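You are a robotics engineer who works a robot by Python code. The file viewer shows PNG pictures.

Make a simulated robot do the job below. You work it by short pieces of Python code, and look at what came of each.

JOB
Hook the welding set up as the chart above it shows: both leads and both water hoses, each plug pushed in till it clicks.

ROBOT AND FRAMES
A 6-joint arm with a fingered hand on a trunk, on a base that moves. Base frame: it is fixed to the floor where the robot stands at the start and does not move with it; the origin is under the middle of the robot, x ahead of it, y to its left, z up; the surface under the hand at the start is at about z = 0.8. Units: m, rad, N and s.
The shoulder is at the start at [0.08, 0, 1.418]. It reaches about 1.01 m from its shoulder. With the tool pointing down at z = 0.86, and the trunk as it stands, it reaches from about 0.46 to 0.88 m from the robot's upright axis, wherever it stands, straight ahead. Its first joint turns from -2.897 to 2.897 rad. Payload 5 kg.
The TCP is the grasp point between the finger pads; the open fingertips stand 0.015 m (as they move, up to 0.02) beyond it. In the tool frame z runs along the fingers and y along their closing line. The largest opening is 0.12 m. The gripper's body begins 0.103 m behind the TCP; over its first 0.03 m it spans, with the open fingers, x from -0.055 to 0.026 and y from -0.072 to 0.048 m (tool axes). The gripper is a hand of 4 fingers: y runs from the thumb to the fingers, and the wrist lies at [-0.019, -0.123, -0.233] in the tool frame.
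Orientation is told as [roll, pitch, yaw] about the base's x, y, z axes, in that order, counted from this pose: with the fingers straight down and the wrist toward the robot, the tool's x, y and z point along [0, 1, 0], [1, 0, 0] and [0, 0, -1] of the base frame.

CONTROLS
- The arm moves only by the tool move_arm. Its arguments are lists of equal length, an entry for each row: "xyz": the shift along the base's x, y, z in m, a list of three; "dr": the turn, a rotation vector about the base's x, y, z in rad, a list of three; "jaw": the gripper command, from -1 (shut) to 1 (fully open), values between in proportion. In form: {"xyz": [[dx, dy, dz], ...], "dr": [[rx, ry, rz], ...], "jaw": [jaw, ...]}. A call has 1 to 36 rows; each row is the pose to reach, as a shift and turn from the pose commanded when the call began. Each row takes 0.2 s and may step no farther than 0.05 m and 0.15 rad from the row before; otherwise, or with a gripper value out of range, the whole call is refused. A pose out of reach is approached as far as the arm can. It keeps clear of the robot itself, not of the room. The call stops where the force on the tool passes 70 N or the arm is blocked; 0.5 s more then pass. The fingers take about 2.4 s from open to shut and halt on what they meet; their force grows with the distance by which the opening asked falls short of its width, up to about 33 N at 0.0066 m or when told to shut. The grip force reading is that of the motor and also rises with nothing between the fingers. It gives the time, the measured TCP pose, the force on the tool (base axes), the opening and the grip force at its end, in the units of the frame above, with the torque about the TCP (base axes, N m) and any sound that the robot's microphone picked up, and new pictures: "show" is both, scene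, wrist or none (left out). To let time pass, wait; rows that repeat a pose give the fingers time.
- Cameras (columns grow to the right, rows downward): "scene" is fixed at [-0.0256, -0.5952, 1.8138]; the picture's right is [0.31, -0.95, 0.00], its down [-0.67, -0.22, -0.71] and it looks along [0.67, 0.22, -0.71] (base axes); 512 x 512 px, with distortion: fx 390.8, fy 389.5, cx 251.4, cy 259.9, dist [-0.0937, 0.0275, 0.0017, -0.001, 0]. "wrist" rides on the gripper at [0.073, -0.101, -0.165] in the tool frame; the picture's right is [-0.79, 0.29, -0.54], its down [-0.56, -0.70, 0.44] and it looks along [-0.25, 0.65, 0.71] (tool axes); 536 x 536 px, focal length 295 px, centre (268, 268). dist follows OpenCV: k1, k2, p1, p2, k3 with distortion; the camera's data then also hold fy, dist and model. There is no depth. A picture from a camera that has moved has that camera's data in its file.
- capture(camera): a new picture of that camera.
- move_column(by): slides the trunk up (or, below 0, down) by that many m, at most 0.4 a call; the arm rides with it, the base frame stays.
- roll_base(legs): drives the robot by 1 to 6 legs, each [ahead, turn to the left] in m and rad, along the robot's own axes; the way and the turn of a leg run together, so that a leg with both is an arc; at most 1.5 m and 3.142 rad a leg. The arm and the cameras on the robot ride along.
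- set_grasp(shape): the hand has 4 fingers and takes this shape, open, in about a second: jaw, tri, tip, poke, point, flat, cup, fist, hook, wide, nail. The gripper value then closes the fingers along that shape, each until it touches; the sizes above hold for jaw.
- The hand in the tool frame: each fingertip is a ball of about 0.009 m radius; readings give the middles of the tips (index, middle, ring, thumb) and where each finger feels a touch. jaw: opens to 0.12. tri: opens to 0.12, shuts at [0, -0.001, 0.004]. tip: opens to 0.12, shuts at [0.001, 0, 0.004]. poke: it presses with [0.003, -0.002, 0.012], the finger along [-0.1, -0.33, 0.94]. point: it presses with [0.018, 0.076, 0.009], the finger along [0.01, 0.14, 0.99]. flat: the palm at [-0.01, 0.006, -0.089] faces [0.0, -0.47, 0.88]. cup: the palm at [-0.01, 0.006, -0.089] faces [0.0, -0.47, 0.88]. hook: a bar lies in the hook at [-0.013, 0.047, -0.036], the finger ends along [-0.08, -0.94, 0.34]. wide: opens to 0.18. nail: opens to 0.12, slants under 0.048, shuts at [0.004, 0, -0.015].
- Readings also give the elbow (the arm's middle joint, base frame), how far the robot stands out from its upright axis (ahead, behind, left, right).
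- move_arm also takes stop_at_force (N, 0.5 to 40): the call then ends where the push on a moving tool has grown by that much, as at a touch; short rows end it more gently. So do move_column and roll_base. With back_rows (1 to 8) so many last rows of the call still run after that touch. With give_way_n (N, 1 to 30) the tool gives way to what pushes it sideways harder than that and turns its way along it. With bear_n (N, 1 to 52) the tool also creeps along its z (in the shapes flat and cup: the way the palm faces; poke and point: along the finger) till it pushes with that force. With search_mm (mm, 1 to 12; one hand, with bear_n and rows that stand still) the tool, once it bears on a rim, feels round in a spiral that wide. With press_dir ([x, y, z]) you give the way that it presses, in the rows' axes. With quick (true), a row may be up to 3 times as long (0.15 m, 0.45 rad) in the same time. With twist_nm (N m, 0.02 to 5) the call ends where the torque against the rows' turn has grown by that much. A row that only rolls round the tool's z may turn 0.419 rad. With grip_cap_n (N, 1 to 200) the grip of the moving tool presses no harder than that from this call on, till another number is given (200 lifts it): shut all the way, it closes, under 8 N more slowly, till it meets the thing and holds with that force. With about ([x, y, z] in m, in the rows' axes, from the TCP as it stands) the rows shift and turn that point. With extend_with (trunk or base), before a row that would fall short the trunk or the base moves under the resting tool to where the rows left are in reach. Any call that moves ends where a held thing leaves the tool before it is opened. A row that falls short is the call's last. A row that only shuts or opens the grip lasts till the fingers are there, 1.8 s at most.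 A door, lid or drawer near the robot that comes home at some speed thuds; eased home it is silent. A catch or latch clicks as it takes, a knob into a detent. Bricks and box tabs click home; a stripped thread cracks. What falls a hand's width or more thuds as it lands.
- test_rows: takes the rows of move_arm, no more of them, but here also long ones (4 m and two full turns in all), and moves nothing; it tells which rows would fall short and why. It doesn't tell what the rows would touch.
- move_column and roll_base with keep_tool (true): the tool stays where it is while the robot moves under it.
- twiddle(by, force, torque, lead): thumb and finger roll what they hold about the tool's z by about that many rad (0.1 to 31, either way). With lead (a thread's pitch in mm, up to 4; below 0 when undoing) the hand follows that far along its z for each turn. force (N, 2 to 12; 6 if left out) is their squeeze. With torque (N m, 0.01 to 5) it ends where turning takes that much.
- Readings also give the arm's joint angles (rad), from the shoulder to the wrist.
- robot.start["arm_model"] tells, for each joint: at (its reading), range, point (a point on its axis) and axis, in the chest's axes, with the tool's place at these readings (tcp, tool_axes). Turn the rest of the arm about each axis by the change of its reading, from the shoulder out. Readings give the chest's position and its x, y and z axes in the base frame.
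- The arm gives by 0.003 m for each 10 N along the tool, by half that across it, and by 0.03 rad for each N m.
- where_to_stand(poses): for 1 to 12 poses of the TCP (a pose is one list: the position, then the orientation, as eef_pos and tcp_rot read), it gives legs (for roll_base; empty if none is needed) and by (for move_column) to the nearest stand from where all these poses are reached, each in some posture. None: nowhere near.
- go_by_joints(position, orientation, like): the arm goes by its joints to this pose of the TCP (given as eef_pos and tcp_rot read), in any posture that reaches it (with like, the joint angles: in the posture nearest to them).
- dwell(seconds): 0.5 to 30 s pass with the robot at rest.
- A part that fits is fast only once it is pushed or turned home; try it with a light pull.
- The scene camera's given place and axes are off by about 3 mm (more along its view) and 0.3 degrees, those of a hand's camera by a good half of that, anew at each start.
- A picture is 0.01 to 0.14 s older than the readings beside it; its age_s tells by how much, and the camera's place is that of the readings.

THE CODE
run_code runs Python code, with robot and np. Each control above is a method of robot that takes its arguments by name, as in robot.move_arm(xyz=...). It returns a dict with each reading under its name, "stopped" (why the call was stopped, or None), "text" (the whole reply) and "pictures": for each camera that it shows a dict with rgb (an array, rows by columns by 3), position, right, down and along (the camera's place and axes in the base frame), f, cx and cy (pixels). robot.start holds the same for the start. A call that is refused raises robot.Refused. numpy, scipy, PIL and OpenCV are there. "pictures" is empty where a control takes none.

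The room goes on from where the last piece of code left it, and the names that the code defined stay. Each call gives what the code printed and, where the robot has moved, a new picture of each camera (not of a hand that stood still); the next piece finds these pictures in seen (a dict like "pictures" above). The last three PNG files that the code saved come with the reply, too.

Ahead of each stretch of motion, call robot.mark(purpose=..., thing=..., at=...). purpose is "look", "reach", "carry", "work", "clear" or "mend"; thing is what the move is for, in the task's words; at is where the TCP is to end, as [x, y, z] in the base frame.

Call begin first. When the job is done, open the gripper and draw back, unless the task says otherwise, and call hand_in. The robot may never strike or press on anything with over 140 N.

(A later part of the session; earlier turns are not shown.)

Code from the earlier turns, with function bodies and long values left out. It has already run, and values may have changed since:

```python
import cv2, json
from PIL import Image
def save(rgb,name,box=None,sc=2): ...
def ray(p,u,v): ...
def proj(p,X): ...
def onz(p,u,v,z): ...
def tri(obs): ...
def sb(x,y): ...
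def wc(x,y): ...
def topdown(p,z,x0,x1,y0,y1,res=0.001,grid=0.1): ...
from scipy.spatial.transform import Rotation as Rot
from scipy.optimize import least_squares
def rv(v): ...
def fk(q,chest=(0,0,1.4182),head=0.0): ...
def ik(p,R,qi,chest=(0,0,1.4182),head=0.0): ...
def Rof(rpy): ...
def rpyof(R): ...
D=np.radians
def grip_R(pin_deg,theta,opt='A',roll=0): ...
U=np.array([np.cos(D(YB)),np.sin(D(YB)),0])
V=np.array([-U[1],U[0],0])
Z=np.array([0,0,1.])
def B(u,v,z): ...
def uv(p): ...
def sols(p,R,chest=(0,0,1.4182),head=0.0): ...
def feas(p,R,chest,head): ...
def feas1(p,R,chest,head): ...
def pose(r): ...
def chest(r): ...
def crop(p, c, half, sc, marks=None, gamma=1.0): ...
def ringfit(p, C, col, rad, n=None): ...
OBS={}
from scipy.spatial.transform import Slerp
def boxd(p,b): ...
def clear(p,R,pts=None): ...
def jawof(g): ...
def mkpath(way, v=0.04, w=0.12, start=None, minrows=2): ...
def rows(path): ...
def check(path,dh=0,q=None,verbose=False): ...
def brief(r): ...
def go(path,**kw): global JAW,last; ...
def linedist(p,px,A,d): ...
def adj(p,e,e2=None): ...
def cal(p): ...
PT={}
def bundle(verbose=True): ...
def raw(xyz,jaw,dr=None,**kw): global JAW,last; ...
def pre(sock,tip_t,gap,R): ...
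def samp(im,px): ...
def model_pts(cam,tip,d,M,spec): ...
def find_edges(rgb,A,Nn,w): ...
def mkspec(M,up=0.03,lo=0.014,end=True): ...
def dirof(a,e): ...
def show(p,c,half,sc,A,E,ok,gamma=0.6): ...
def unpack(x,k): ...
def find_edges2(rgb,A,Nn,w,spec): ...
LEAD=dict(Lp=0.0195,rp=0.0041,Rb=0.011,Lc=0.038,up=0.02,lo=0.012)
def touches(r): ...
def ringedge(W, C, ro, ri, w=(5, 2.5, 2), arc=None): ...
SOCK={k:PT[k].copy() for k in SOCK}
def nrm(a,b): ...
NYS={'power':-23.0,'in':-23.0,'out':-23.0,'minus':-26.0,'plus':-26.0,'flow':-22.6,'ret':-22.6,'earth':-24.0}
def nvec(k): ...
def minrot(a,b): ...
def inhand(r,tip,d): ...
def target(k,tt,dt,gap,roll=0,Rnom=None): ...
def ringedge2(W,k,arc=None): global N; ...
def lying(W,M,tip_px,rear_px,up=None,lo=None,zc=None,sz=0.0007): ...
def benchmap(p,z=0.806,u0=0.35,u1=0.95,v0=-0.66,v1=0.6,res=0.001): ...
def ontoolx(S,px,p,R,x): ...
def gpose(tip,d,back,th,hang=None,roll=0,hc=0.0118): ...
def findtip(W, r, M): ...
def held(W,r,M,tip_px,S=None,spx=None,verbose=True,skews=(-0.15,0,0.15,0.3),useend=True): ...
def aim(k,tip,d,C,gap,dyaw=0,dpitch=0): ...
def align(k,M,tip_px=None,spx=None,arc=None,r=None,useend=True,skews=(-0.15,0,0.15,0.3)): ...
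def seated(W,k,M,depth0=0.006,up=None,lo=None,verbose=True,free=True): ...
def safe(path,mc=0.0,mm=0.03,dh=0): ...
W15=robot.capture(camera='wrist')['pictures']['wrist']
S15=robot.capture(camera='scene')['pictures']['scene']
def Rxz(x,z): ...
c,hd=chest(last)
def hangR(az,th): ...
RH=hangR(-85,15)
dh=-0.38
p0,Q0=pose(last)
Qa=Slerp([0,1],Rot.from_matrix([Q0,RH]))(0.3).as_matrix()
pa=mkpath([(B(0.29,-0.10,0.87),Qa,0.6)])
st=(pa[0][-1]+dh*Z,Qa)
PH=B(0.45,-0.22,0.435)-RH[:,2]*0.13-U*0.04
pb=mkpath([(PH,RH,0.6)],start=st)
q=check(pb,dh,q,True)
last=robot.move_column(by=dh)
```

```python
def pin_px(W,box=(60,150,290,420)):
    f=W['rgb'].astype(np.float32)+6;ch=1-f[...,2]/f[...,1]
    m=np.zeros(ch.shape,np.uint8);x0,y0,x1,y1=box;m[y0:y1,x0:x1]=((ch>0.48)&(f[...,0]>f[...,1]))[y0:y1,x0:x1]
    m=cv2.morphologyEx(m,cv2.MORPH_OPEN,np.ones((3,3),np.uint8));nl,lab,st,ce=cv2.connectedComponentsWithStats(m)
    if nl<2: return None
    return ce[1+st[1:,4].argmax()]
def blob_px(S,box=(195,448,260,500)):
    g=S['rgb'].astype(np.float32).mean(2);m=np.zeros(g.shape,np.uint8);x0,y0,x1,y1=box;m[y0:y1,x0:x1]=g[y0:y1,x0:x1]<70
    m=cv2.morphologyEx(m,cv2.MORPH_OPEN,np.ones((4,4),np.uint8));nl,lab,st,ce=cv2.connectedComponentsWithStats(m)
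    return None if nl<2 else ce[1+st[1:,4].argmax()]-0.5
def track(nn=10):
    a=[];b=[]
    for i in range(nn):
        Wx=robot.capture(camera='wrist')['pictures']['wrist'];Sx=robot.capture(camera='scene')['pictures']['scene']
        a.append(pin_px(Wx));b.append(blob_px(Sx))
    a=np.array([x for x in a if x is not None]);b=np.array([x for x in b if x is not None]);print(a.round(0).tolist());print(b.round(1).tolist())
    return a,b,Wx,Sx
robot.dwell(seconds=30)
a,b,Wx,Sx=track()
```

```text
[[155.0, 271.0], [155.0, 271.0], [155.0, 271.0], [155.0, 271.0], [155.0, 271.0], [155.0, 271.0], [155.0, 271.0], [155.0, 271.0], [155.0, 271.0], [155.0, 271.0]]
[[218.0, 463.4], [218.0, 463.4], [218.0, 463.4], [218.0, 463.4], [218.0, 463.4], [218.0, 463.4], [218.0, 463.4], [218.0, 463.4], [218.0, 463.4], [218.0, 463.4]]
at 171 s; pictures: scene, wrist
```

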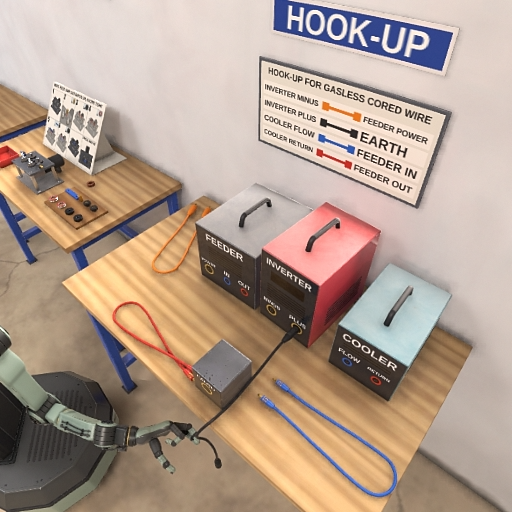

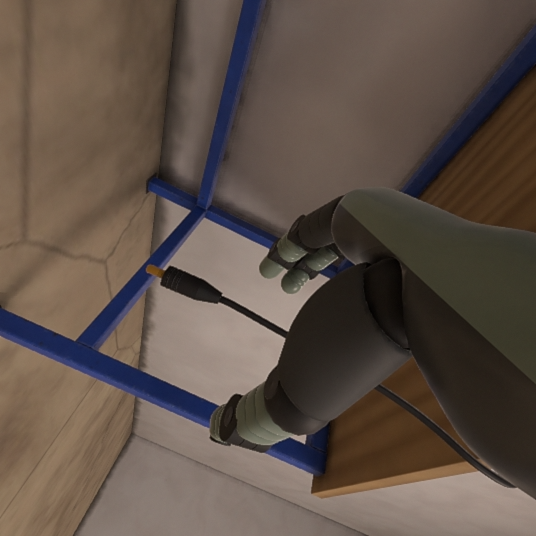

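```python
def freefit(W,M,tip_px,rear_px,X0,S=None,blob=None,sb_=0.05):
    cam=cal(W);dep=np.linalg.norm(X0-cam['position'])
    o,r1=ray(cam,*tip_px);_,r2=ray(cam,*rear_px)
    tip=o+r1*dep;
    ts=np.linspace(0.6*dep,1.4*dep,400);cand=o+np.outer(ts,r2);dd=tip-cand;ln=np.linalg.norm(dd,axis=1);i=np.argmin(np.abs(ln-0.08)*20+(1+dd[:,2]/ln));d=dd[i]/ln[i]
    e1=np.cross(d,U);e1/=np.linalg.norm(e1);e2=np.cross(d,e1)
    def geo(x):
        q=d+x[3]*e1+x[4]*e2;return x[:3],q/np.linalg.norm(q)
    x=np.r_[tip,0,0];sp=mkspec(M,0.035,0.035)
    for w in(4,3,2,2):
        A,Nn=model_pts(cam,*geo(x),M,sp);E,ok=find_edges2(W['rgb'],A,Nn,w,sp)
        def f(x):
            t_,d_=geo(x);A,Nn=model_pts(cam,t_,d_,M,sp);res=(((A-E)*Nn).sum(1))[ok]/0.7
            res=np.r_[res,(proj(cam,t_-d_*0.08)[0]-rear_px)/1.5]
            if blob is not None: res=np.r_[res,(proj(cal(S),t_-d_*sb_)[0]-blob)/0.5]
            return res
        o_=least_squares(f,x,loss='soft_l1',x_scale=np.r_[[1e-3]*3,.01,.01]);x=o_.x
    t_,d_=geo(x);A,Nn=model_pts(cam,t_,d_,M,sp);print('tip',uv(t_),'dir',uv(d_),'sd',np.sqrt(np.diag(np.linalg.inv(o_.jac.T@o_.jac))),o_.cost)
    return t_,d_,show(W,A.mean(0)+[15,5],45,7,A,E,ok)
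X0,e=tri([(cal(Wx),188,284),(cal(Sx),218,463.4)]);print(uv(X0),e)
tH,dH,im=freefit(Wx,LEAD,np.array([148,268.5]),np.array([221,299.]),X0,Sx,np.array([218,463.4]),0.046)
Image.fromarray(np.hstack([im,crop(Sx,(215,458),15,21,list(proj(cal(Sx),[tH,tH-dH*0.02,tH-dH*0.08])))])).save('a.png')
```

```text
[ 0.4688 -0.1772  0.3903] [0.0012, 0.0012]
tip [ 0.4708 -0.1818  0.3457] dir [-0.0003 -0.0607 -0.9982] sd [0.0006 0.0025 0.0007 0.0302 0.0233] 7.2750394753061265
at 171 s; pictures: a.png
```

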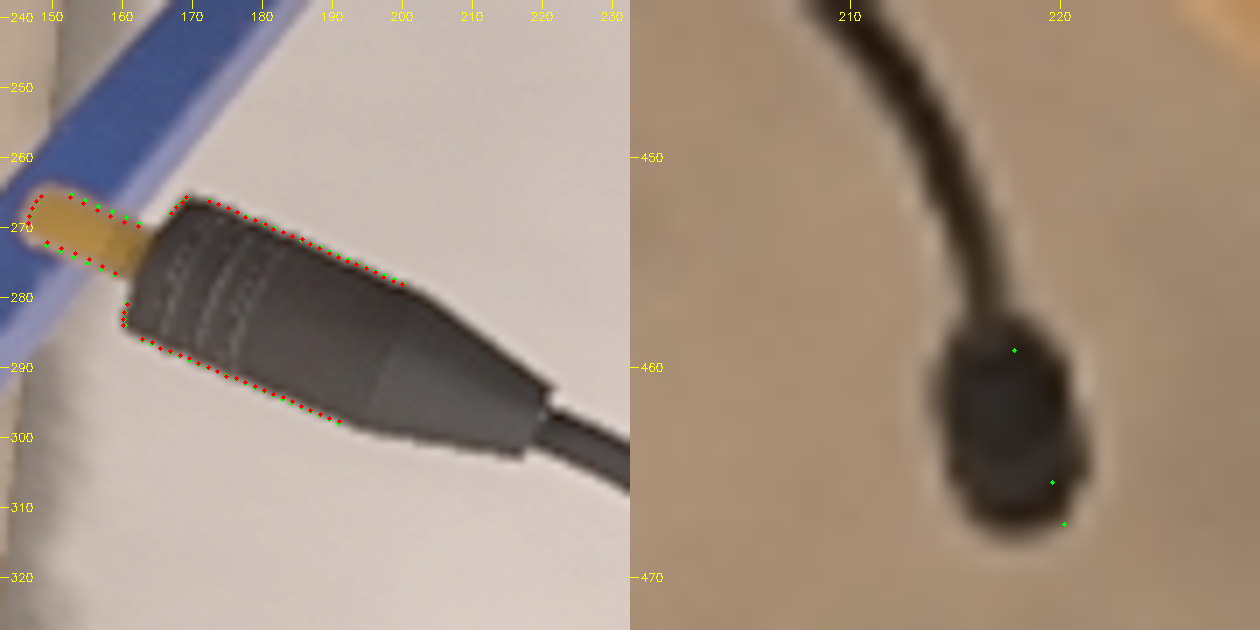

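```python
GC=B(0.4695,-0.176,0.3925);RH=hangR(-85,12)
GH=GC-RH@np.array([0,-0.0005,-0.002])
robot.mark(purpose="mend",thing="black lead, second plug, hanging",at=GH.tolist())
pa=mkpath([(GH-RH[:,2]*0.05,RH,jawof(0.07)),(GH,RH,jawof(0.055))],v=0.03)
t=robot.test_rows(**rows(pa));print(t['text'][:200])
go(safe(pa),show='both')
W=last['pictures']['wrist'];p,R=pose(last);ft=np.array(last['fingertips'])
Image.fromarray(crop(W,(245,330),75,7,list(proj(cal(W),[p+R@ft[0],p+R@ft[1],p+R@ft[3],GC,GC-0.047*Z])),gamma=0.6)).save('a.png')
```

```text
every row is in reach
fingertips at the last pose, as now bent (base frame): [[0.41, -0.375, 0.381], [0.409, -0.38, 0.402], [0.369, -0.297, 0.438], [0.301, -0.337, 0.392]]
rows 7 ikerr 0.0000 margin 0.59 clear (np.float64(0.163), 'palm2', 'bench') q end [ 0.48  0.19  1.51  0.83 -0.44 -2.28]
t 173.3 uvz [ 0.4702 -0.1781  0.3929] stopped None F(uvz) [ 0.6  0.5 -0.5] T [0.01, -0.02, 0.01] gap 0.0582 grip 0.1 q [0.478, 0.192, 0.0, 1.52, 0.798, -0.443, -2.241]
fingertips: [[0.0108, 0.0373, 0.0046], [-0.0118, 0.0369, 0.005], [-0.0333, -0.0077, -0.0649], [-0.0002, -0.0395, 0.0029]]
joints allow a turn about the tool's z of: [0.175, -2.793]
at 173 s; pictures: scene, wrist, a.png
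```

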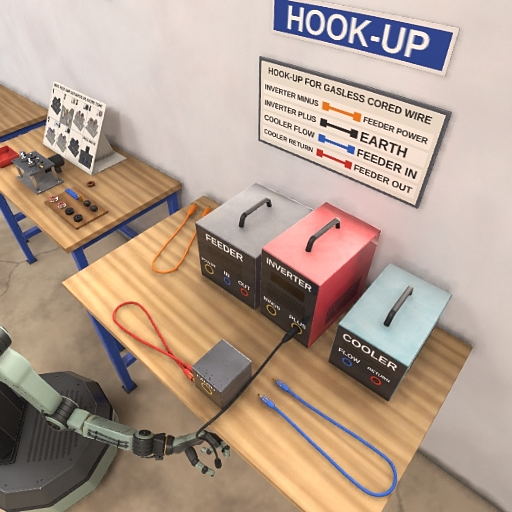

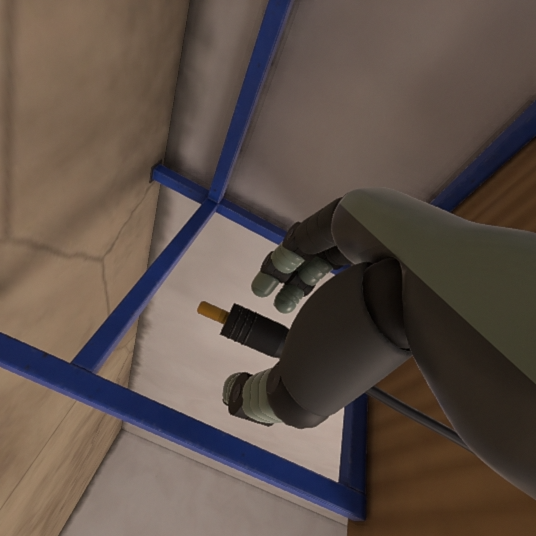

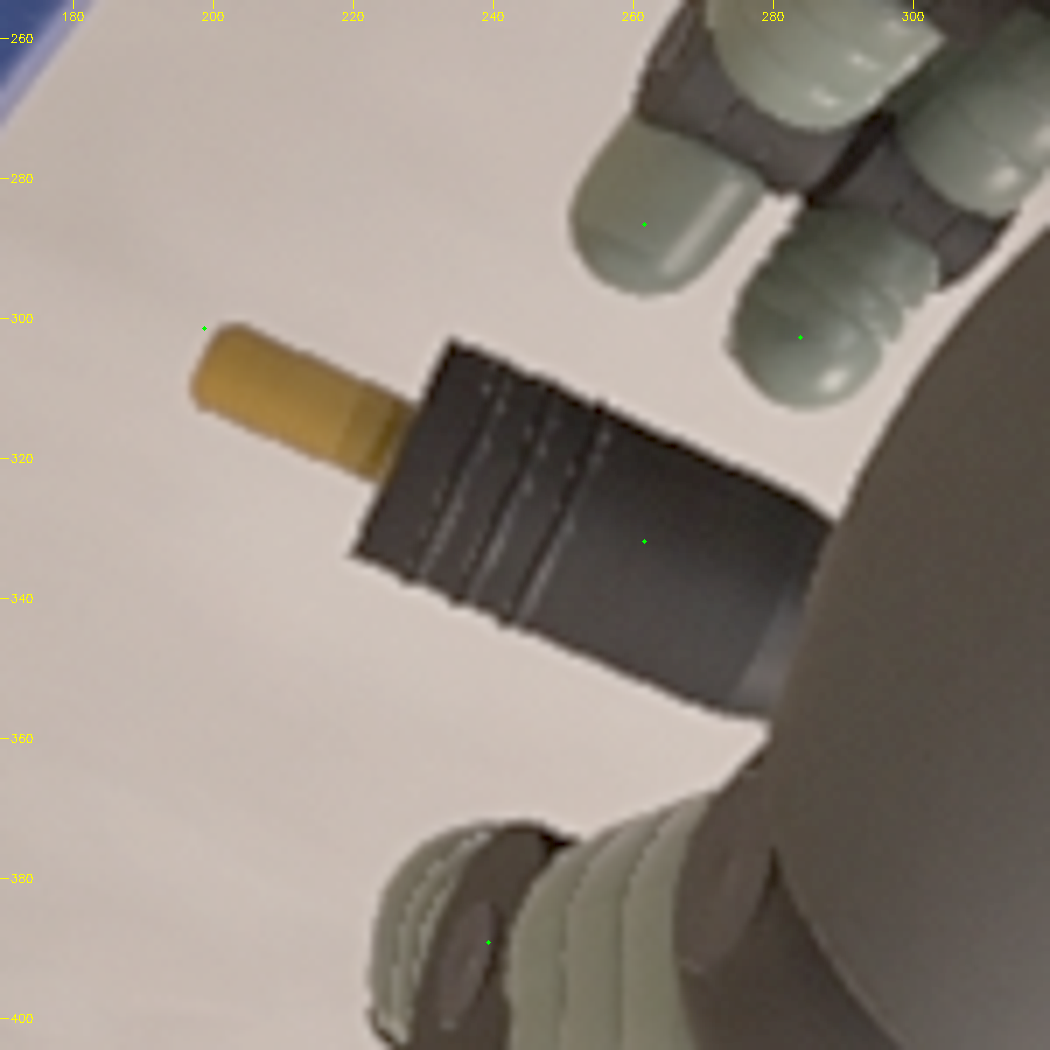

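```python
def multifit(Ws,M,t0,d0,specs):
    e1=np.cross(d0,U);e1/=np.linalg.norm(e1);e2=np.cross(d0,e1)
    def geo(x):
        q=d0+x[3]*e1+x[4]*e2;return x[:3],q/np.linalg.norm(q)
    x=np.r_[t0,0,0]
    for w in(5,3,2,2):
        Es=[]
        for W,sp in zip(Ws,specs):
            A,Nn=model_pts(cal(W),*geo(x),M,sp);Es.append(find_edges2(W['rgb'],A,Nn,w,sp))
        def f(x):
            res=[]
            for W,sp,(E,ok) in zip(Ws,specs,Es):
                A,Nn=model_pts(cal(W),*geo(x),M,sp);res+=list((((A-E)*Nn).sum(1))[ok]/0.7)
            return res
        o_=least_squares(f,x,loss='soft_l1',x_scale=np.r_[[1e-3]*3,.01,.01]);x=o_.x
    print(uv(geo(x)[0]),uv(geo(x)[1]),o_.cost);return geo(x)
t2,d2=multifit([Wx,W],LEAD,tH,dH,[mkspec(LEAD,0.035,0.035)]*2)
gc=t2-d2*0.047;e=R.T@(gc-p);print('grip point in tool',e,'dir',R.T@d2)
sh=R@np.array([e[0],e[1]+0.001,e[2]+0.002])
if np.linalg.norm(sh)<0.008:
    raw([sh*0.7,sh,sh,sh],[jawof(0.045),jawof(0.032),-1,-1],grip_cap_n=200,show='both')
    W=last['pictures']['wrist'];tip,d,im=held(W,last,LEAD,findtip(W,last,LEAD));Image.fromarray(im).save('a.png')
```

```text
[ 0.4684 -0.1789  0.347 ] [-0.0029 -0.0591 -0.9982] 15.264686803518662
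grip point in tool [-0.0005 -0.0015 -0.0023] dir [ 0.9628 -0.0086  0.2701]
t 176.1 uvz [ 0.4695 -0.1768  0.3956] stopped None F(uvz) [ 0.3  0.  -0.1] T [-0.02, -0.03, -0.05] gap 0.0219 grip 23.0 q [0.478, 0.192, 0.0, 1.524, 0.792, -0.445, -2.234]
mean force: [-0.11, -0.24, 0.19]
fingertips: [[0.0108, 0.0206, 0.0039], [-0.0125, 0.0179, 0.0032], [-0.0328, -0.0068, -0.0752], [0.0012, -0.0137, 0.0011]]
touch: [[0.0114, 0.0153, 0.002], [-0.0102, 0.012, 0.0006], -, [0.0009, -0.0077, -0.0011]]
joints allow a turn about the tool's z of: [0.175, -2.793]
tip uvz [ 0.4763 -0.1738  0.3463] yaw -67.5 pitch -87.4 | in hand: theta 14.2 skew 1.7 grip at 0.0432 off [-0.0007 -0.0019  0.003 ] sd [0.0003 0.0015 0.0003 0.218  0.0396] cost 5.1
at 176 s; pictures: scene, wrist, a.png
```

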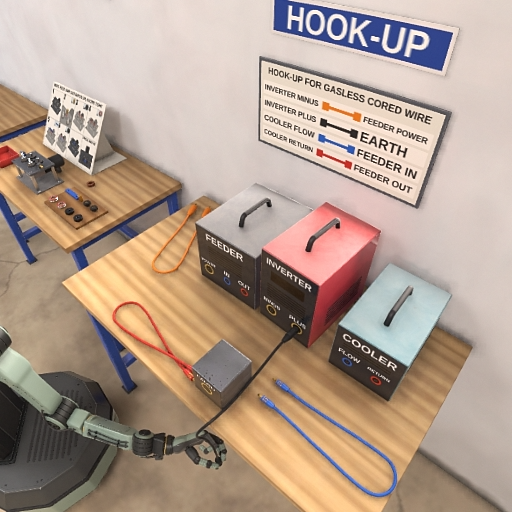

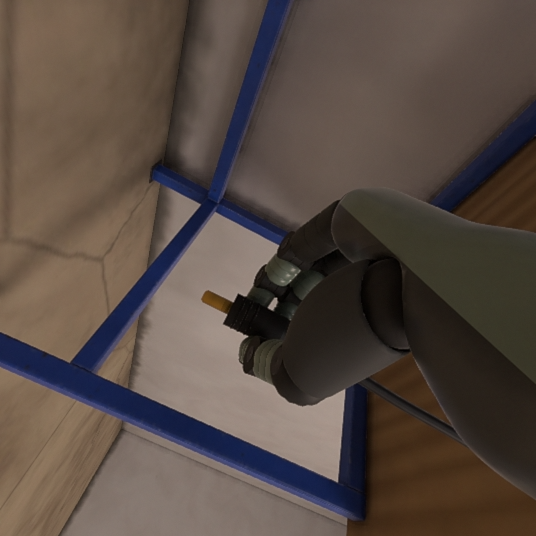

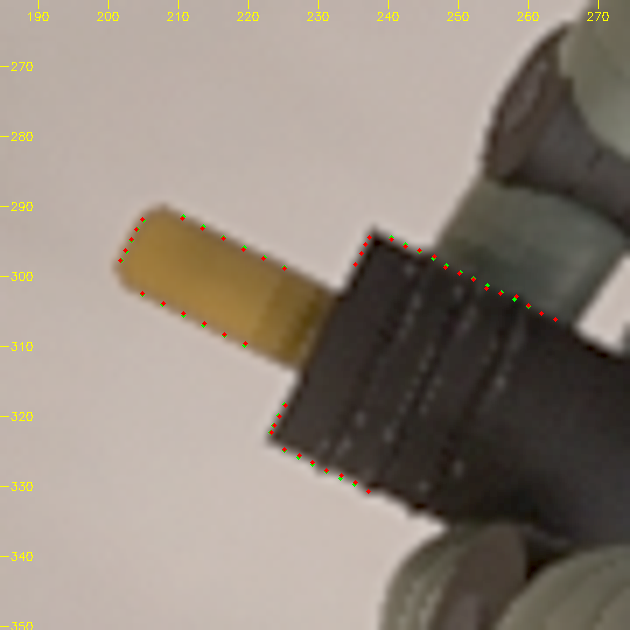

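```python
robot.mark(purpose="carry",thing="black lead, second plug, to EARTH",at=B(0.43,-0.145,0.865).tolist())
RE=grip_R(NYS['earth'],14)
Qb=Slerp([0,1],Rot.from_matrix([pose(last)[1],RE]))(0.5).as_matrix()
pa=mkpath([(B(0.315,-0.115,0.50),Qb,-1)]);q=check(pa)
c,hd=chest(last)
for d_ in(0.1,0.2,0.3,0.38): print(clear(pa[0][-1]+d_*Z,Qb,fk(q,c+d_*Z,hd)[2]))
pb=mkpath([(B(0.395,-0.143,0.865),RE,-1)],start=(pa[0][-1]+0.38*Z,Qb));check(pb,0.38,q)
go(safe(pa))
last=robot.move_column(by=0.38);brief(last)
```

```text
rows 10 ikerr 0.0000 margin 0.41 jump 0.28 clear (np.float64(0.114), 'palm2', 'bench') q end [ 0.62  0.16  2.16  0.06 -1.18 -0.62]
(np.float64(0.078), 'palm2', 'bench')
(np.float64(0.072), 'idx', 'bench')
(np.float64(0.084), 'idx', 'bench')
(np.float64(0.13), 'idx', 'earth')
rows 10 ikerr 0.0000 margin 0.38 jump 0.14 clear (np.float64(0.091), 'thm', 'bench') q end [ 0.54  0.5   1.81 -0.03 -1.63  0.43]
rows 10 ikerr 0.0000 margin 0.41 clear (np.float64(0.114), 'palm2', 'bench') q end [ 0.62  0.16  2.16  0.06 -1.18 -0.62]
t 178.7 uvz [ 0.3162 -0.1165  0.4972] stopped None F(uvz) [ 0.9  1.1 -0.7] T [0.05, 0.08, 0.07] gap 0.019 grip 32.6 q [0.613, 0.148, 0.0, 2.157, 0.052, -1.164, -0.623]
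fingertips: [[0.0122, 0.0195, 0.0039], [-0.0124, 0.0174, 0.0042], [-0.0334, -0.005, -0.0783], [-0.0009, -0.0127, 0.0012]]
touch: [[0.0116, 0.0131, 0.0033], [-0.0097, 0.0132, 0.0001], -, [0.0008, -0.0073, -0.001]]
joints allow a turn about the tool's z of: [2.443, -1.222]
t 183.8 uvz [ 0.3156 -0.1162  0.8647] stopped the held thing left the tool; the commanded pose is now the measured one F(uvz) [ 0.2 -0.4  0.2] T [0.01, -0.01, 0.06] gap 0.0074 grip 33.0 q [0.611, 0.155, 0.0, 2.161, 0.051, -1.173, -0.621]
fingertips: [[0.0118, 0.0119, 0.0029], [-0.0116, 0.0025, -0.0013], [-0.0334, -0.005, -0.0783], [0.0026, 0.0032, -0.0024]]
touch: [-, -, -, [0.0048, -0.0106, -0.0437]]
stopped: the held thing left the tool; the commanded pose is now the measured one
at 184 s; pictures: scene, wrist
```

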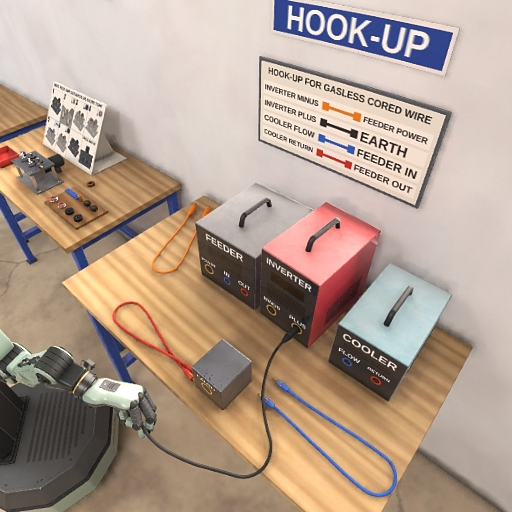

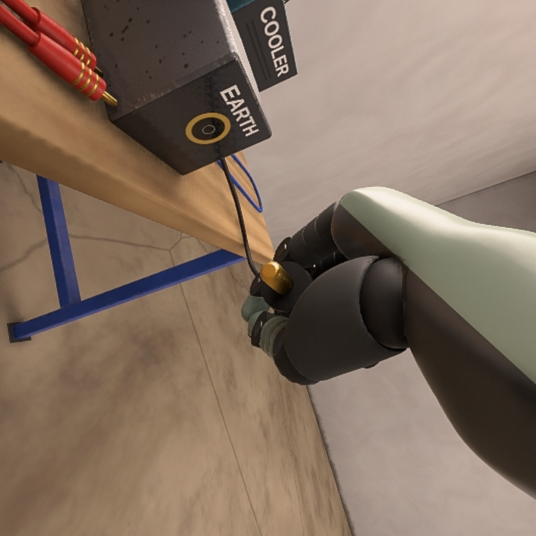

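```python
W16=seen['wrist'];S16=seen['scene']
Image.fromarray(np.hstack([crop(W16,(280,300),70,5,gamma=0.45),crop(S16,(140,415),35,10,gamma=0.7)])).save('a.png')
px,sc_,i2=ringedge2(W16,'earth');print(px,sc_);Image.fromarray(i2).save('b.png')
OBS['earth']=[OBS['earth'][0],(W16,*px)]
for k,b in(('a',(321,417)),('b',(313,475))): OBS[k].append((W15,b[0]/2-0.5,b[1]/2-0.5))
OBS['cd'].append((W15,365/2-0.5,434/2-0.5))
bundle(False);print(uv(PT['earth']),uv(SOCK['earth']),[proj(cal(o[0]),PT[k])[0]-o[1:] for k in('earth','a','b') for o in OBS[k]])
```

```text
[207.9589 128.9671] 1.0040643327588719
wrist [ 0.0008 -0.0003  0.0009  0.0039  0.0028 -0.0021] scene [-0.0017 -0.0013  0.0056  0.0026  0.001  -0.0025] pp [0.0002 0.0006 0.0002 0.001  0.0006 0.0007] cost 22.505153986979742
[ 0.4994 -0.1455  0.8619] [ 0.498  -0.145   0.8608] [array([ 0.0634, -0.4013]), array([-0.0079,  0.1214]), array([ 0.2084, -0.0769]), array([-0.3958,  0.3074]), array([-0.2362, -0.2246]), array([-0.1113,  0.1358]), array([ 0.0861, -0.0029]), array([-0.2849,  0.011 ]), array([0.038 , 0.0495]), array([-0.0227, -0.0439])]
at 184 s; pictures: a.png, b.png
```

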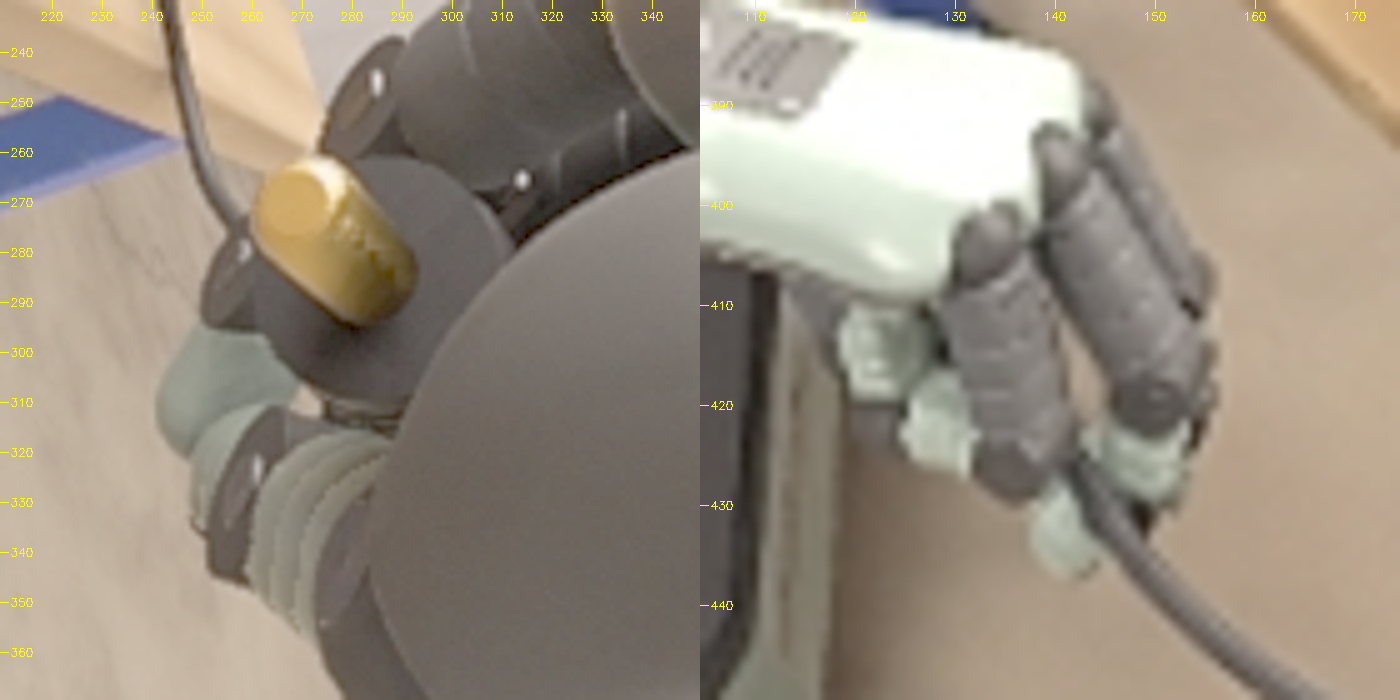

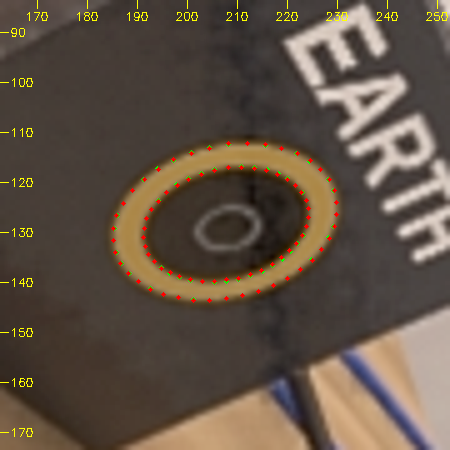

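```python
robot.mark(purpose="mend",thing="black lead, second plug",at=GH.tolist())
last=robot.move_column(by=-0.37);brief(last)
RH=hangR(-85,5)
go(safe(mkpath([(B(0.455,-0.165,0.425),RH,-1)],v=0.03)),show='both')
Image.fromarray(crop(last['pictures']['wrist'],(270,310),90,6,gamma=0.45)).save('a.png')
```

```text
t 189.1 uvz [ 0.3152 -0.1152  0.494 ] stopped None F(uvz) [ 0.2  0.2 -0.8] T [0.02, 0.03, 0.04] gap 0.0006 grip 33.0 q [0.613, 0.155, 0.0, 2.164, 0.051, -1.175, -0.623]
fingertips: [[0.0097, 0.0115, 0.0048], [-0.0109, -0.0016, -0.0014], [-0.0334, -0.005, -0.0783], [0.0034, 0.0034, -0.0016]]
touch: [-, -, -, [0.0096, -0.007, -0.0358]]
rows 11 ikerr 0.0000 margin 0.42 clear (np.float64(0.117), 'palm2', 'bench') q end [ 0.5   0.13  1.63  0.93 -0.42 -2.43]
t 192.4 uvz [ 0.4553 -0.1654  0.4236] stopped None F(uvz) [-0.9 -0.5  0.5] T [0.06, 0.0, -0.01] gap 0.0001 grip 33.9 q [0.496, 0.136, 0.0, 1.618, 0.925, -0.414, -2.421]
fingertips: [[0.0135, 0.0082, 0.0037], [-0.0138, -0.0047, -0.0018], [-0.0333, -0.0046, -0.0783], [-0.0004, 0.0104, -0.003]]
touch: [[0.0153, 0.0208, -0.036], [-0.0167, 0.0192, -0.0279], -, [0.0007, 0.0017, -0.0309]]
joints allow a turn about the tool's z of: [0.175, -2.793]
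at 192 s; pictures: scene, wrist, a.png
```

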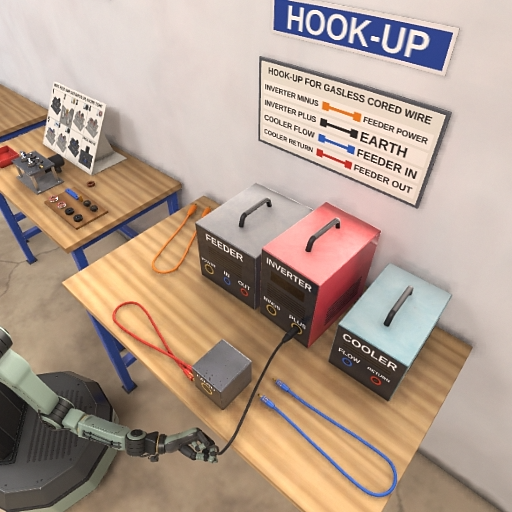

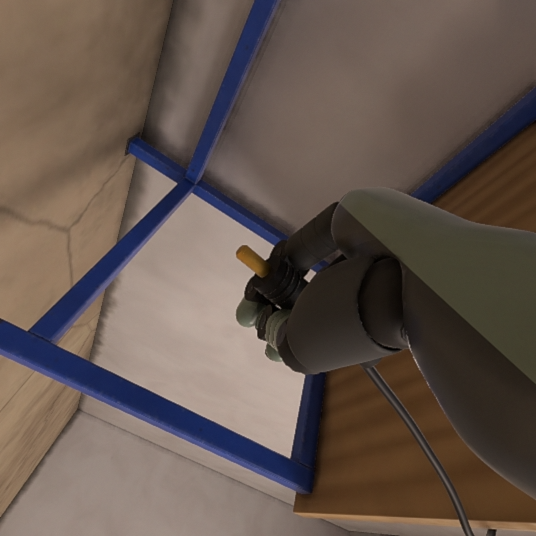

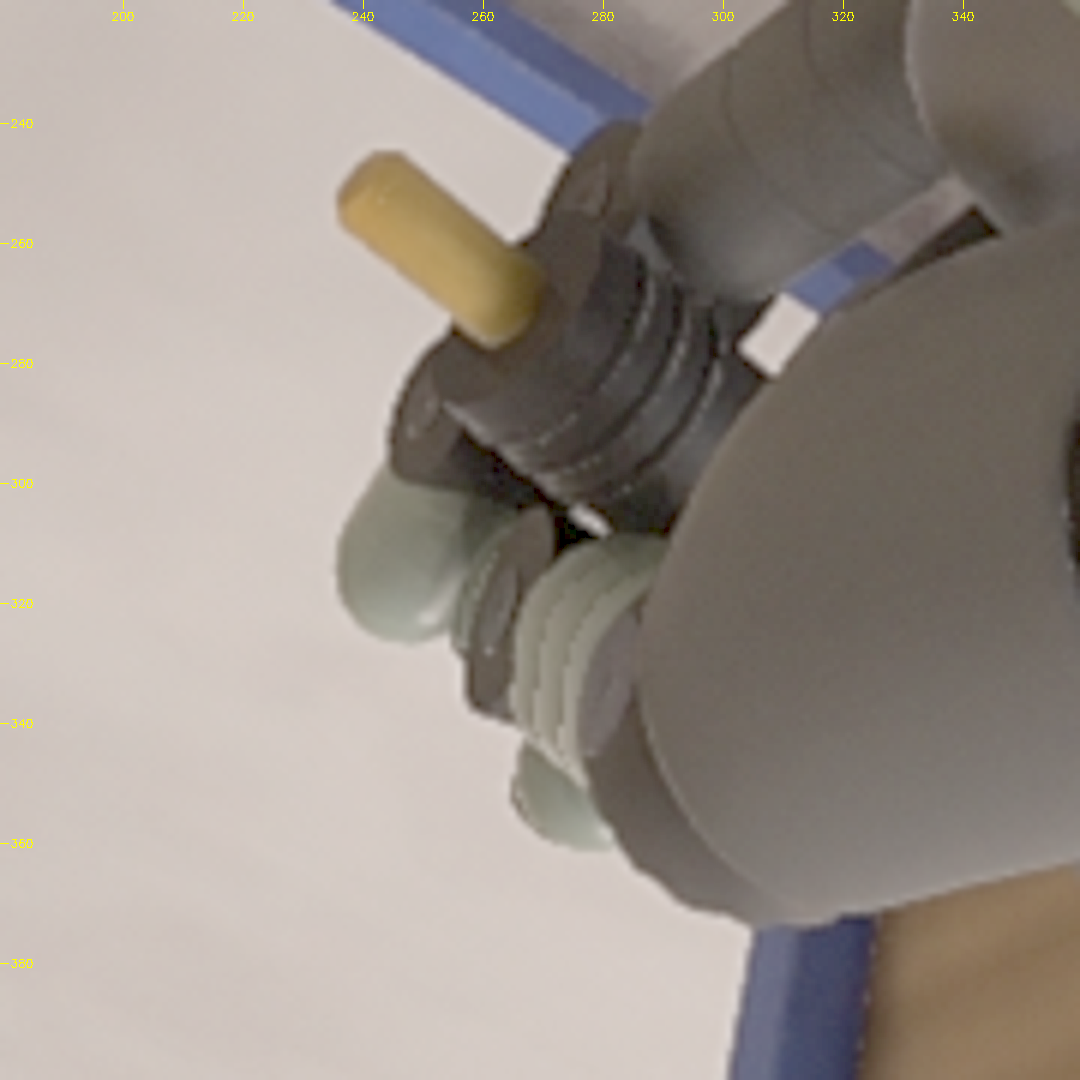

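```python
W17=last['pictures']['wrist'];p,R=pose(last);cam=cal(W17)
mid=p+R@np.array([0.0,0.0115,-0.0315])
# pin outline and shoulder, clicked by eye
def resid(x):
    t=x[:3];d=np.array([1,x[3],x[4]]);d=R@(d/np.linalg.norm(d));w_=mid-t;off=w_-(w_@d)*d
    res=list((proj(cam,t)[0]-[240.5,249.5])/1.0)+list((proj(cam,t-d*0.02)[0]-[264,270.5])/1.5)+list(off/0.0015)
    for px,sg,rr in(((255,253),1,0.0042),((246,265),-1,0.0042),((262,296),-1,0.0114),((296,266.5),1,0.0114)):
        res.append((abs(linedist(cam,px,t,d))-rr)/0.0004)
    return res
o=least_squares(resid,np.r_[mid+R@np.array([0.05,0,-0.01]),0,-0.2],x_scale=[1e-3]*3+[.01,.01]);x=o.x
d=np.array([1,x[3],x[4]]);d/=np.linalg.norm(d);print('tip in tool',R.T@(x[:3]-p),'dir',d,'theta',np.degrees(np.arctan2(d[2],d[0])),'skew',np.degrees(np.arcsin(d[1])),np.round(o.fun,1))
sp=mkspec(LEAD,0.012,0.012,False)[:-8];A,Nn=model_pts(cam,x[:3],R@d,LEAD,sp)
Image.fromarray(show(W17,(265,275),45,9,A,A,np.zeros(len(A),bool),0.45)).save('a.png')
```

```text
tip in tool [ 0.0533 -0.0122 -0.0685] dir [ 0.7975 -0.3733 -0.474 ] theta -30.72674809296468 skew -21.920903801880023 [ 0.2  1.  -0.8 -1.4 -2.2 -2.2 -1.3 -2.3 -1.2  0.7  2.4]
at 192 s; pictures: a.png
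```

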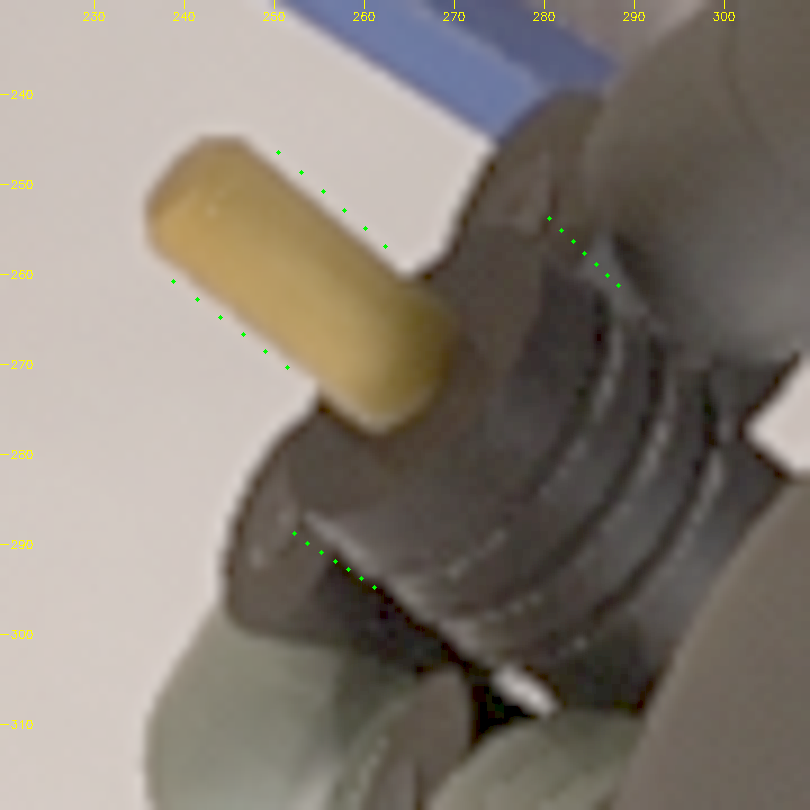

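```python
zz=R[:,2]
raw([[0,0,0],[0,0,0],-zz*0.0,-zz*0.02,-zz*0.04],[jawof(0.02),jawof(0.045),jawof(0.075),jawof(0.08),jawof(0.08)])
last=robot.dwell(seconds=25)
a,b,Wx,Sx=track(4)
```

```text
t 195.7 uvz [ 0.4498 -0.1257  0.4278] stopped None F(uvz) [-0.3 -0.   0. ] T [0.01, 0.01, -0.03] gap 0.08 grip 0.1 q [0.469, 0.044, 0.0, 1.744, 0.824, -0.415, -2.316]
fingertips: [[0.0104, 0.0481, 0.0048], [-0.011, 0.0491, 0.0054], [-0.0324, -0.0076, -0.065], [0.0, -0.05, 0.0038]]
joints allow a turn about the tool's z of: [0.175, -2.618]
[[145.0, 342.0], [145.0, 342.0], [145.0, 342.0], [145.0, 342.0]]
[[231.2, 479.4], [231.2, 479.4], [231.2, 479.4], [231.1, 479.0]]
at 221 s; pictures: scene, wrist
```

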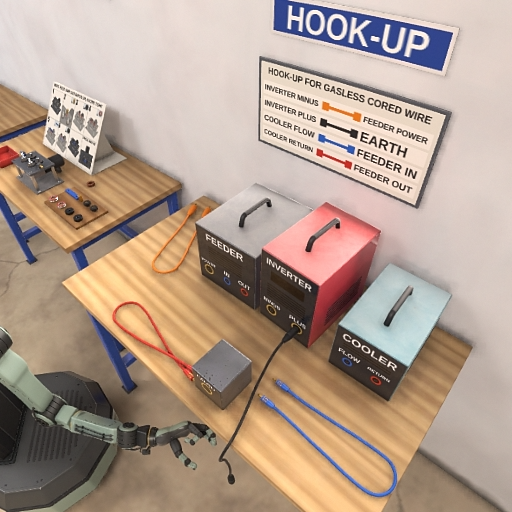

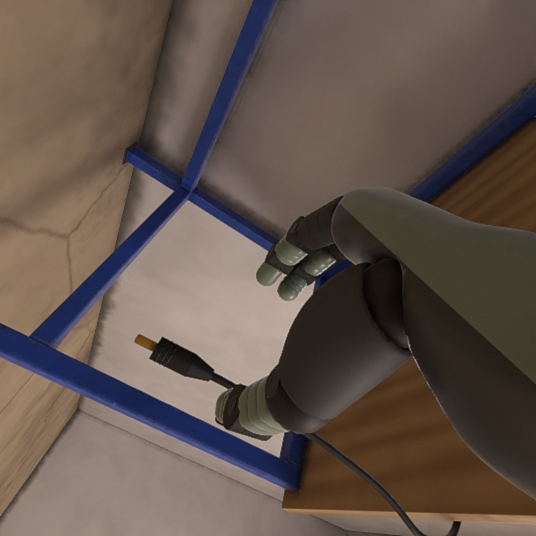

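```python
X0,e=tri([(cal(Wx),178,359),(cal(Sx),231.2,479.4)]);print(uv(X0),e)
tH,dH,im=freefit(Wx,LEAD,np.array([137,339.]),np.array([213,375.5]),X0,Sx,np.array([231.0,479.0]),0.046)
GC=tH-dH*0.046
h=np.cos(D(-88))*U+np.sin(D(-88))*V
RH=Rxz(dH*np.cos(D(3))-h*np.sin(D(3)),h)
GH=GC-RH@np.array([0,-0.0005,0.003])
robot.mark(purpose="mend",thing="black lead, second plug, hanging",at=GH.tolist())
pa=mkpath([(GH-RH[:,2]*0.045,RH,jawof(0.065)),(GH,RH,jawof(0.05))],v=0.03)
go(safe(pa),show='both')
W=last['pictures']['wrist'];p,R=pose(last);ft=np.array(last['fingertips'])
t2,d2=multifit([Wx,W],LEAD,tH,dH,[mkspec(LEAD,0.035,0.035)]*2)
e=R.T@(t2-d2*0.046-p);print('grip point in tool',e,'dir',R.T@d2)
A,Nn=model_pts(cal(W),t2,d2,LEAD,mkspec(LEAD,0.035,0.035))
Image.fromarray(np.hstack([im,show(W,(240,330),45,7,A,A,np.zeros(len(A),bool))])).save('a.png')
```

```text
[ 0.4605 -0.2493  0.397 ] [0.0003, 0.0003]
tip [ 0.4619 -0.2536  0.3529] dir [ 0.0155 -0.0592 -0.9981] sd [0.0002 0.0025 0.0003 0.0463 0.0207] 5.806208069689157
rows 6 ikerr 0.0128 margin 0.00 clear (np.float64(0.21), 'j6', 'bench') q end [ 0.52  0.32  1.26  1.45 -0.3  -3.  ]
Traceback (most recent call last):
  File "code77", line 10, in <module>
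    go(safe(pa),show='both')
       ~~~~^^^^
  File "code54", line 8, in safe
    assert em<0.002 and m>=mm and worst[0]>=mc,'path not safe'
           ^^^^^^^^^^^^^^^^^^^^^^^^^^^^^^^^^^^
AssertionError: path not safe
at 221 s; pictures: none, as the robot has not moved
```

```python
c,hd=chest(last);p0,Q0=pose(last)
for az in(-88,-98):
  for th in(3,7):
    for dh in(0,-0.05,-0.09):
        h=np.cos(D(az))*U+np.sin(D(az))*V;RH=Rxz(dH*np.cos(D(th))-h*np.sin(D(th)),h);GH=GC-RH@np.array([0,-0.0005,0.003])
        pa=mkpath([(GH-RH[:,2]*0.045,RH,jawof(0.065)),(GH,RH,jawof(0.05))],v=0.03,start=(p0+dh*Z,Q0));print(az,th,dh,end=' ');check(pa,dh)
```

```text
-88 3 0 rows 6 ikerr 0.0128 margin 0.00 jump 0.30 clear (np.float64(0.21), 'j6', 'bench') q end [ 0.52  0.32  1.26  1.45 -0.3  -3.  ]
-88 3 -0.05 rows 6 ikerr 0.0000 margin 0.20 jump 0.14 clear (np.float64(0.223), 'upper', 'bench') q end [ 0.52  0.32  1.36  1.26 -0.32 -2.8 ]
-88 3 -0.09 rows 6 ikerr 0.0000 margin 0.50 jump 0.10 clear (np.float64(0.239), 'upper', 'bench') q end [ 0.52  0.33  1.47  0.97 -0.37 -2.5 ]
-88 7 0 rows 6 ikerr 0.0000 margin 0.09 jump 0.14 clear (np.float64(0.206), 'j6', 'bench') q end [ 0.52  0.33  1.25  1.39 -0.31 -2.91]
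-88 7 -0.05 rows 6 ikerr 0.0000 margin 0.50 jump 0.08 clear (np.float64(0.223), 'j6', 'bench') q end [ 0.52  0.33  1.4   1.   -0.37 -2.5 ]
-88 7 -0.09 rows 6 ikerr 0.0000 margin 0.72 jump 0.09 clear (np.float64(0.223), 'j6', 'bench') q end [ 0.52  0.34  1.51  0.79 -0.44 -2.28]
-98 3 0 rows 6 ikerr 0.0000 margin 0.68 jump 0.72 clear (np.float64(0.202), 'upper', 'bench') q end [ 0.43  0.33  1.2  -0.63  0.07 -0.93]
-98 3 -0.05 rows 6 ikerr 0.0000 margin 0.76 jump 0.33 clear (np.float64(0.217), 'upper', 'bench') q end [ 0.43  0.32  1.36  0.38 -0.11 -1.93]
-98 3 -0.09 rows 6 ikerr 0.0000 margin 0.81 jump 0.26 clear (np.float64(0.227), 'j6', 'bench') q end [ 0.43  0.33  1.47  0.18 -0.22 -1.73]
-98 7 0 rows 6 ikerr 0.0000 margin 0.73 jump 0.41 clear (np.float64(0.202), 'j6', 'bench') q end [ 0.43  0.33  1.25  0.7  -0.07 -2.21]
-98 7 -0.05 rows 6 ikerr 0.0000 margin 0.80 jump 0.30 clear (np.float64(0.208), 'j6', 'bench') q end [ 0.43  0.33  1.41  0.22 -0.21 -1.73]
-98 7 -0.09 rows 6 ikerr 0.0000 margin 0.81 jump 0.28 clear (np.float64(0.208), 'j6', 'bench') q end [ 0.43  0.34  1.51  0.14 -0.32 -1.65]
at 221 s; pictures: none, as the robot has not moved
```

```python
az,th=-89,6
h=np.cos(D(az))*U+np.sin(D(az))*V;RH=Rxz(dH*np.cos(D(th))-h*np.sin(D(th)),h);GH=GC-RH@np.array([0,-0.0005,0.003])
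last=robot.move_column(by=-0.035)
pa=mkpath([(GH-RH[:,2]*0.045,RH,jawof(0.065)),(GH,RH,jawof(0.05))],v=0.03)
go(safe(pa),show='both')
W=last['pictures']['wrist'];p,R=pose(last);ft=np.array(last['fingertips'])
t2,d2=multifit([Wx,W],LEAD,tH,dH,[mkspec(LEAD,0.035,0.035)]*2)
e=R.T@(t2-d2*0.046-p);print('grip point in tool',e,'dir',R.T@d2)
A,Nn=model_pts(cal(W),t2,d2,LEAD,mkspec(LEAD,0.035,0.035))
Image.fromarray(np.hstack([im,show(W,(240,330),45,7,A,A,np.zeros(len(A),bool))])).save('a.png')
```

```text
rows 6 ikerr 0.0000 margin 0.36 clear (np.float64(0.218), 'upper', 'bench') q end [ 0.51  0.32  1.36  1.12 -0.31 -2.64]
t 223.6 uvz [ 0.4607 -0.2474  0.3971] stopped None F(uvz) [-0.4 -0.2  0.3] T [0.0, 0.0, -0.02] gap 0.0434 grip 0.1 q [0.515, 0.323, 0.0, 1.354, 1.134, -0.311, -2.653]
fingertips: [[0.0107, 0.0279, 0.0044], [-0.0105, 0.0316, 0.0028], [-0.0325, -0.0078, -0.0678], [0.0006, -0.0255, 0.002]]
joints allow a turn about the tool's z of: [0.0, -2.967]
[ 0.4581 -0.2439  0.3525] [-0.0263  0.0254 -0.9993] 52.56160470197905
grip point in tool [-0.0013 -0.0013 -0.0024] dir [ 0.9989 -0.0419  0.0199]
at 224 s; pictures: scene, wrist, a.png
```

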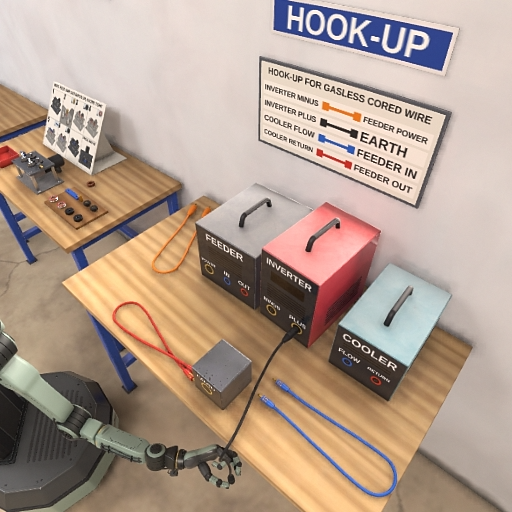

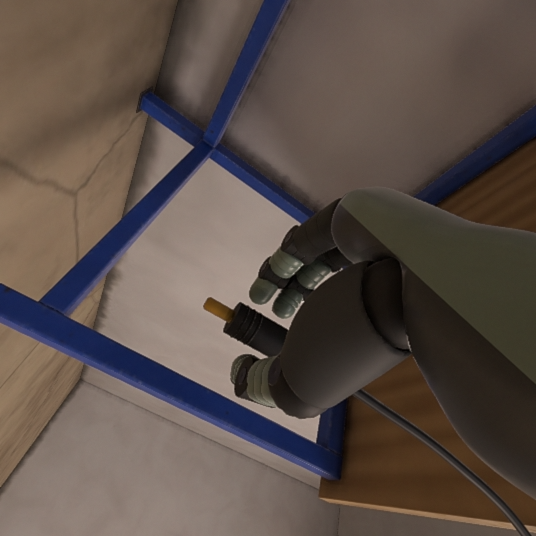

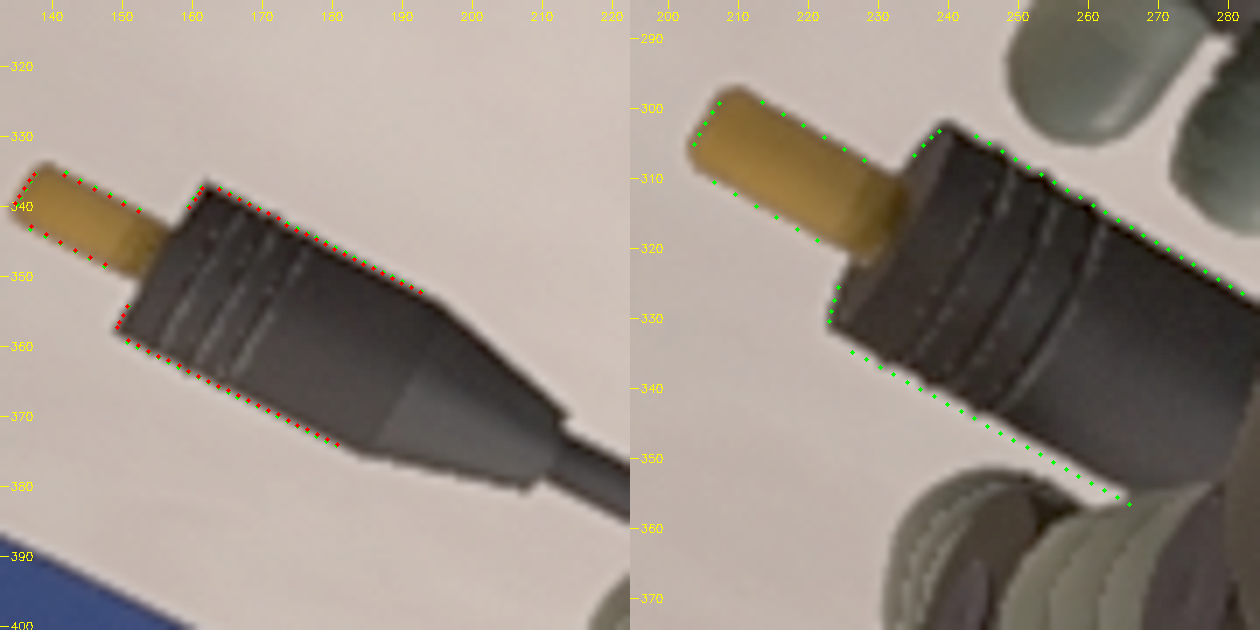

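```python
W2_=seen['wrist']
t2,d2=multifit([Wx,W2_],LEAD,tH,dH,[mkspec(LEAD,0.035,0.035),mkspec(LEAD,0.022,0.018)])
e=R.T@(t2-d2*0.046-p);print('grip point in tool',e,'dir',R.T@d2)
t3,d3=multifit([W2_],LEAD,t2,d2,[mkspec(LEAD,0.022,0.018)]);print('single view',R.T@(t3-d3*0.046-p),R.T@d3)
print('cam in tool',R.T@(W2_['position']-p))
A,Nn=model_pts(cal(W2_),t2,d2,LEAD,mkspec(LEAD,0.035,0.035))
Image.fromarray(np.hstack([show(W2_,(240,330),45,7,A,A,np.zeros(len(A),bool)),crop(seen['scene'],(228,474),15,21,list(proj(cal(S15),[t2-d2*0.02,t2-d2*0.08])))])).save('a.png')
```

```text
[ 0.458  -0.2433  0.3525] [-0.0205  0.0369 -0.9991] 40.34302516845557
grip point in tool [-0.0013 -0.0016 -0.0025] dir [ 0.9993 -0.0358  0.0085]
[ 0.4635 -0.2523  0.3532] [ 0.0226 -0.0628 -0.9978] 1.3929911620661592
single view [-0.0021  0.0018  0.0019] [0.994  0.0055 0.1089]
cam in tool [ 0.0736 -0.1007 -0.1664]
at 224 s; pictures: a.png
```

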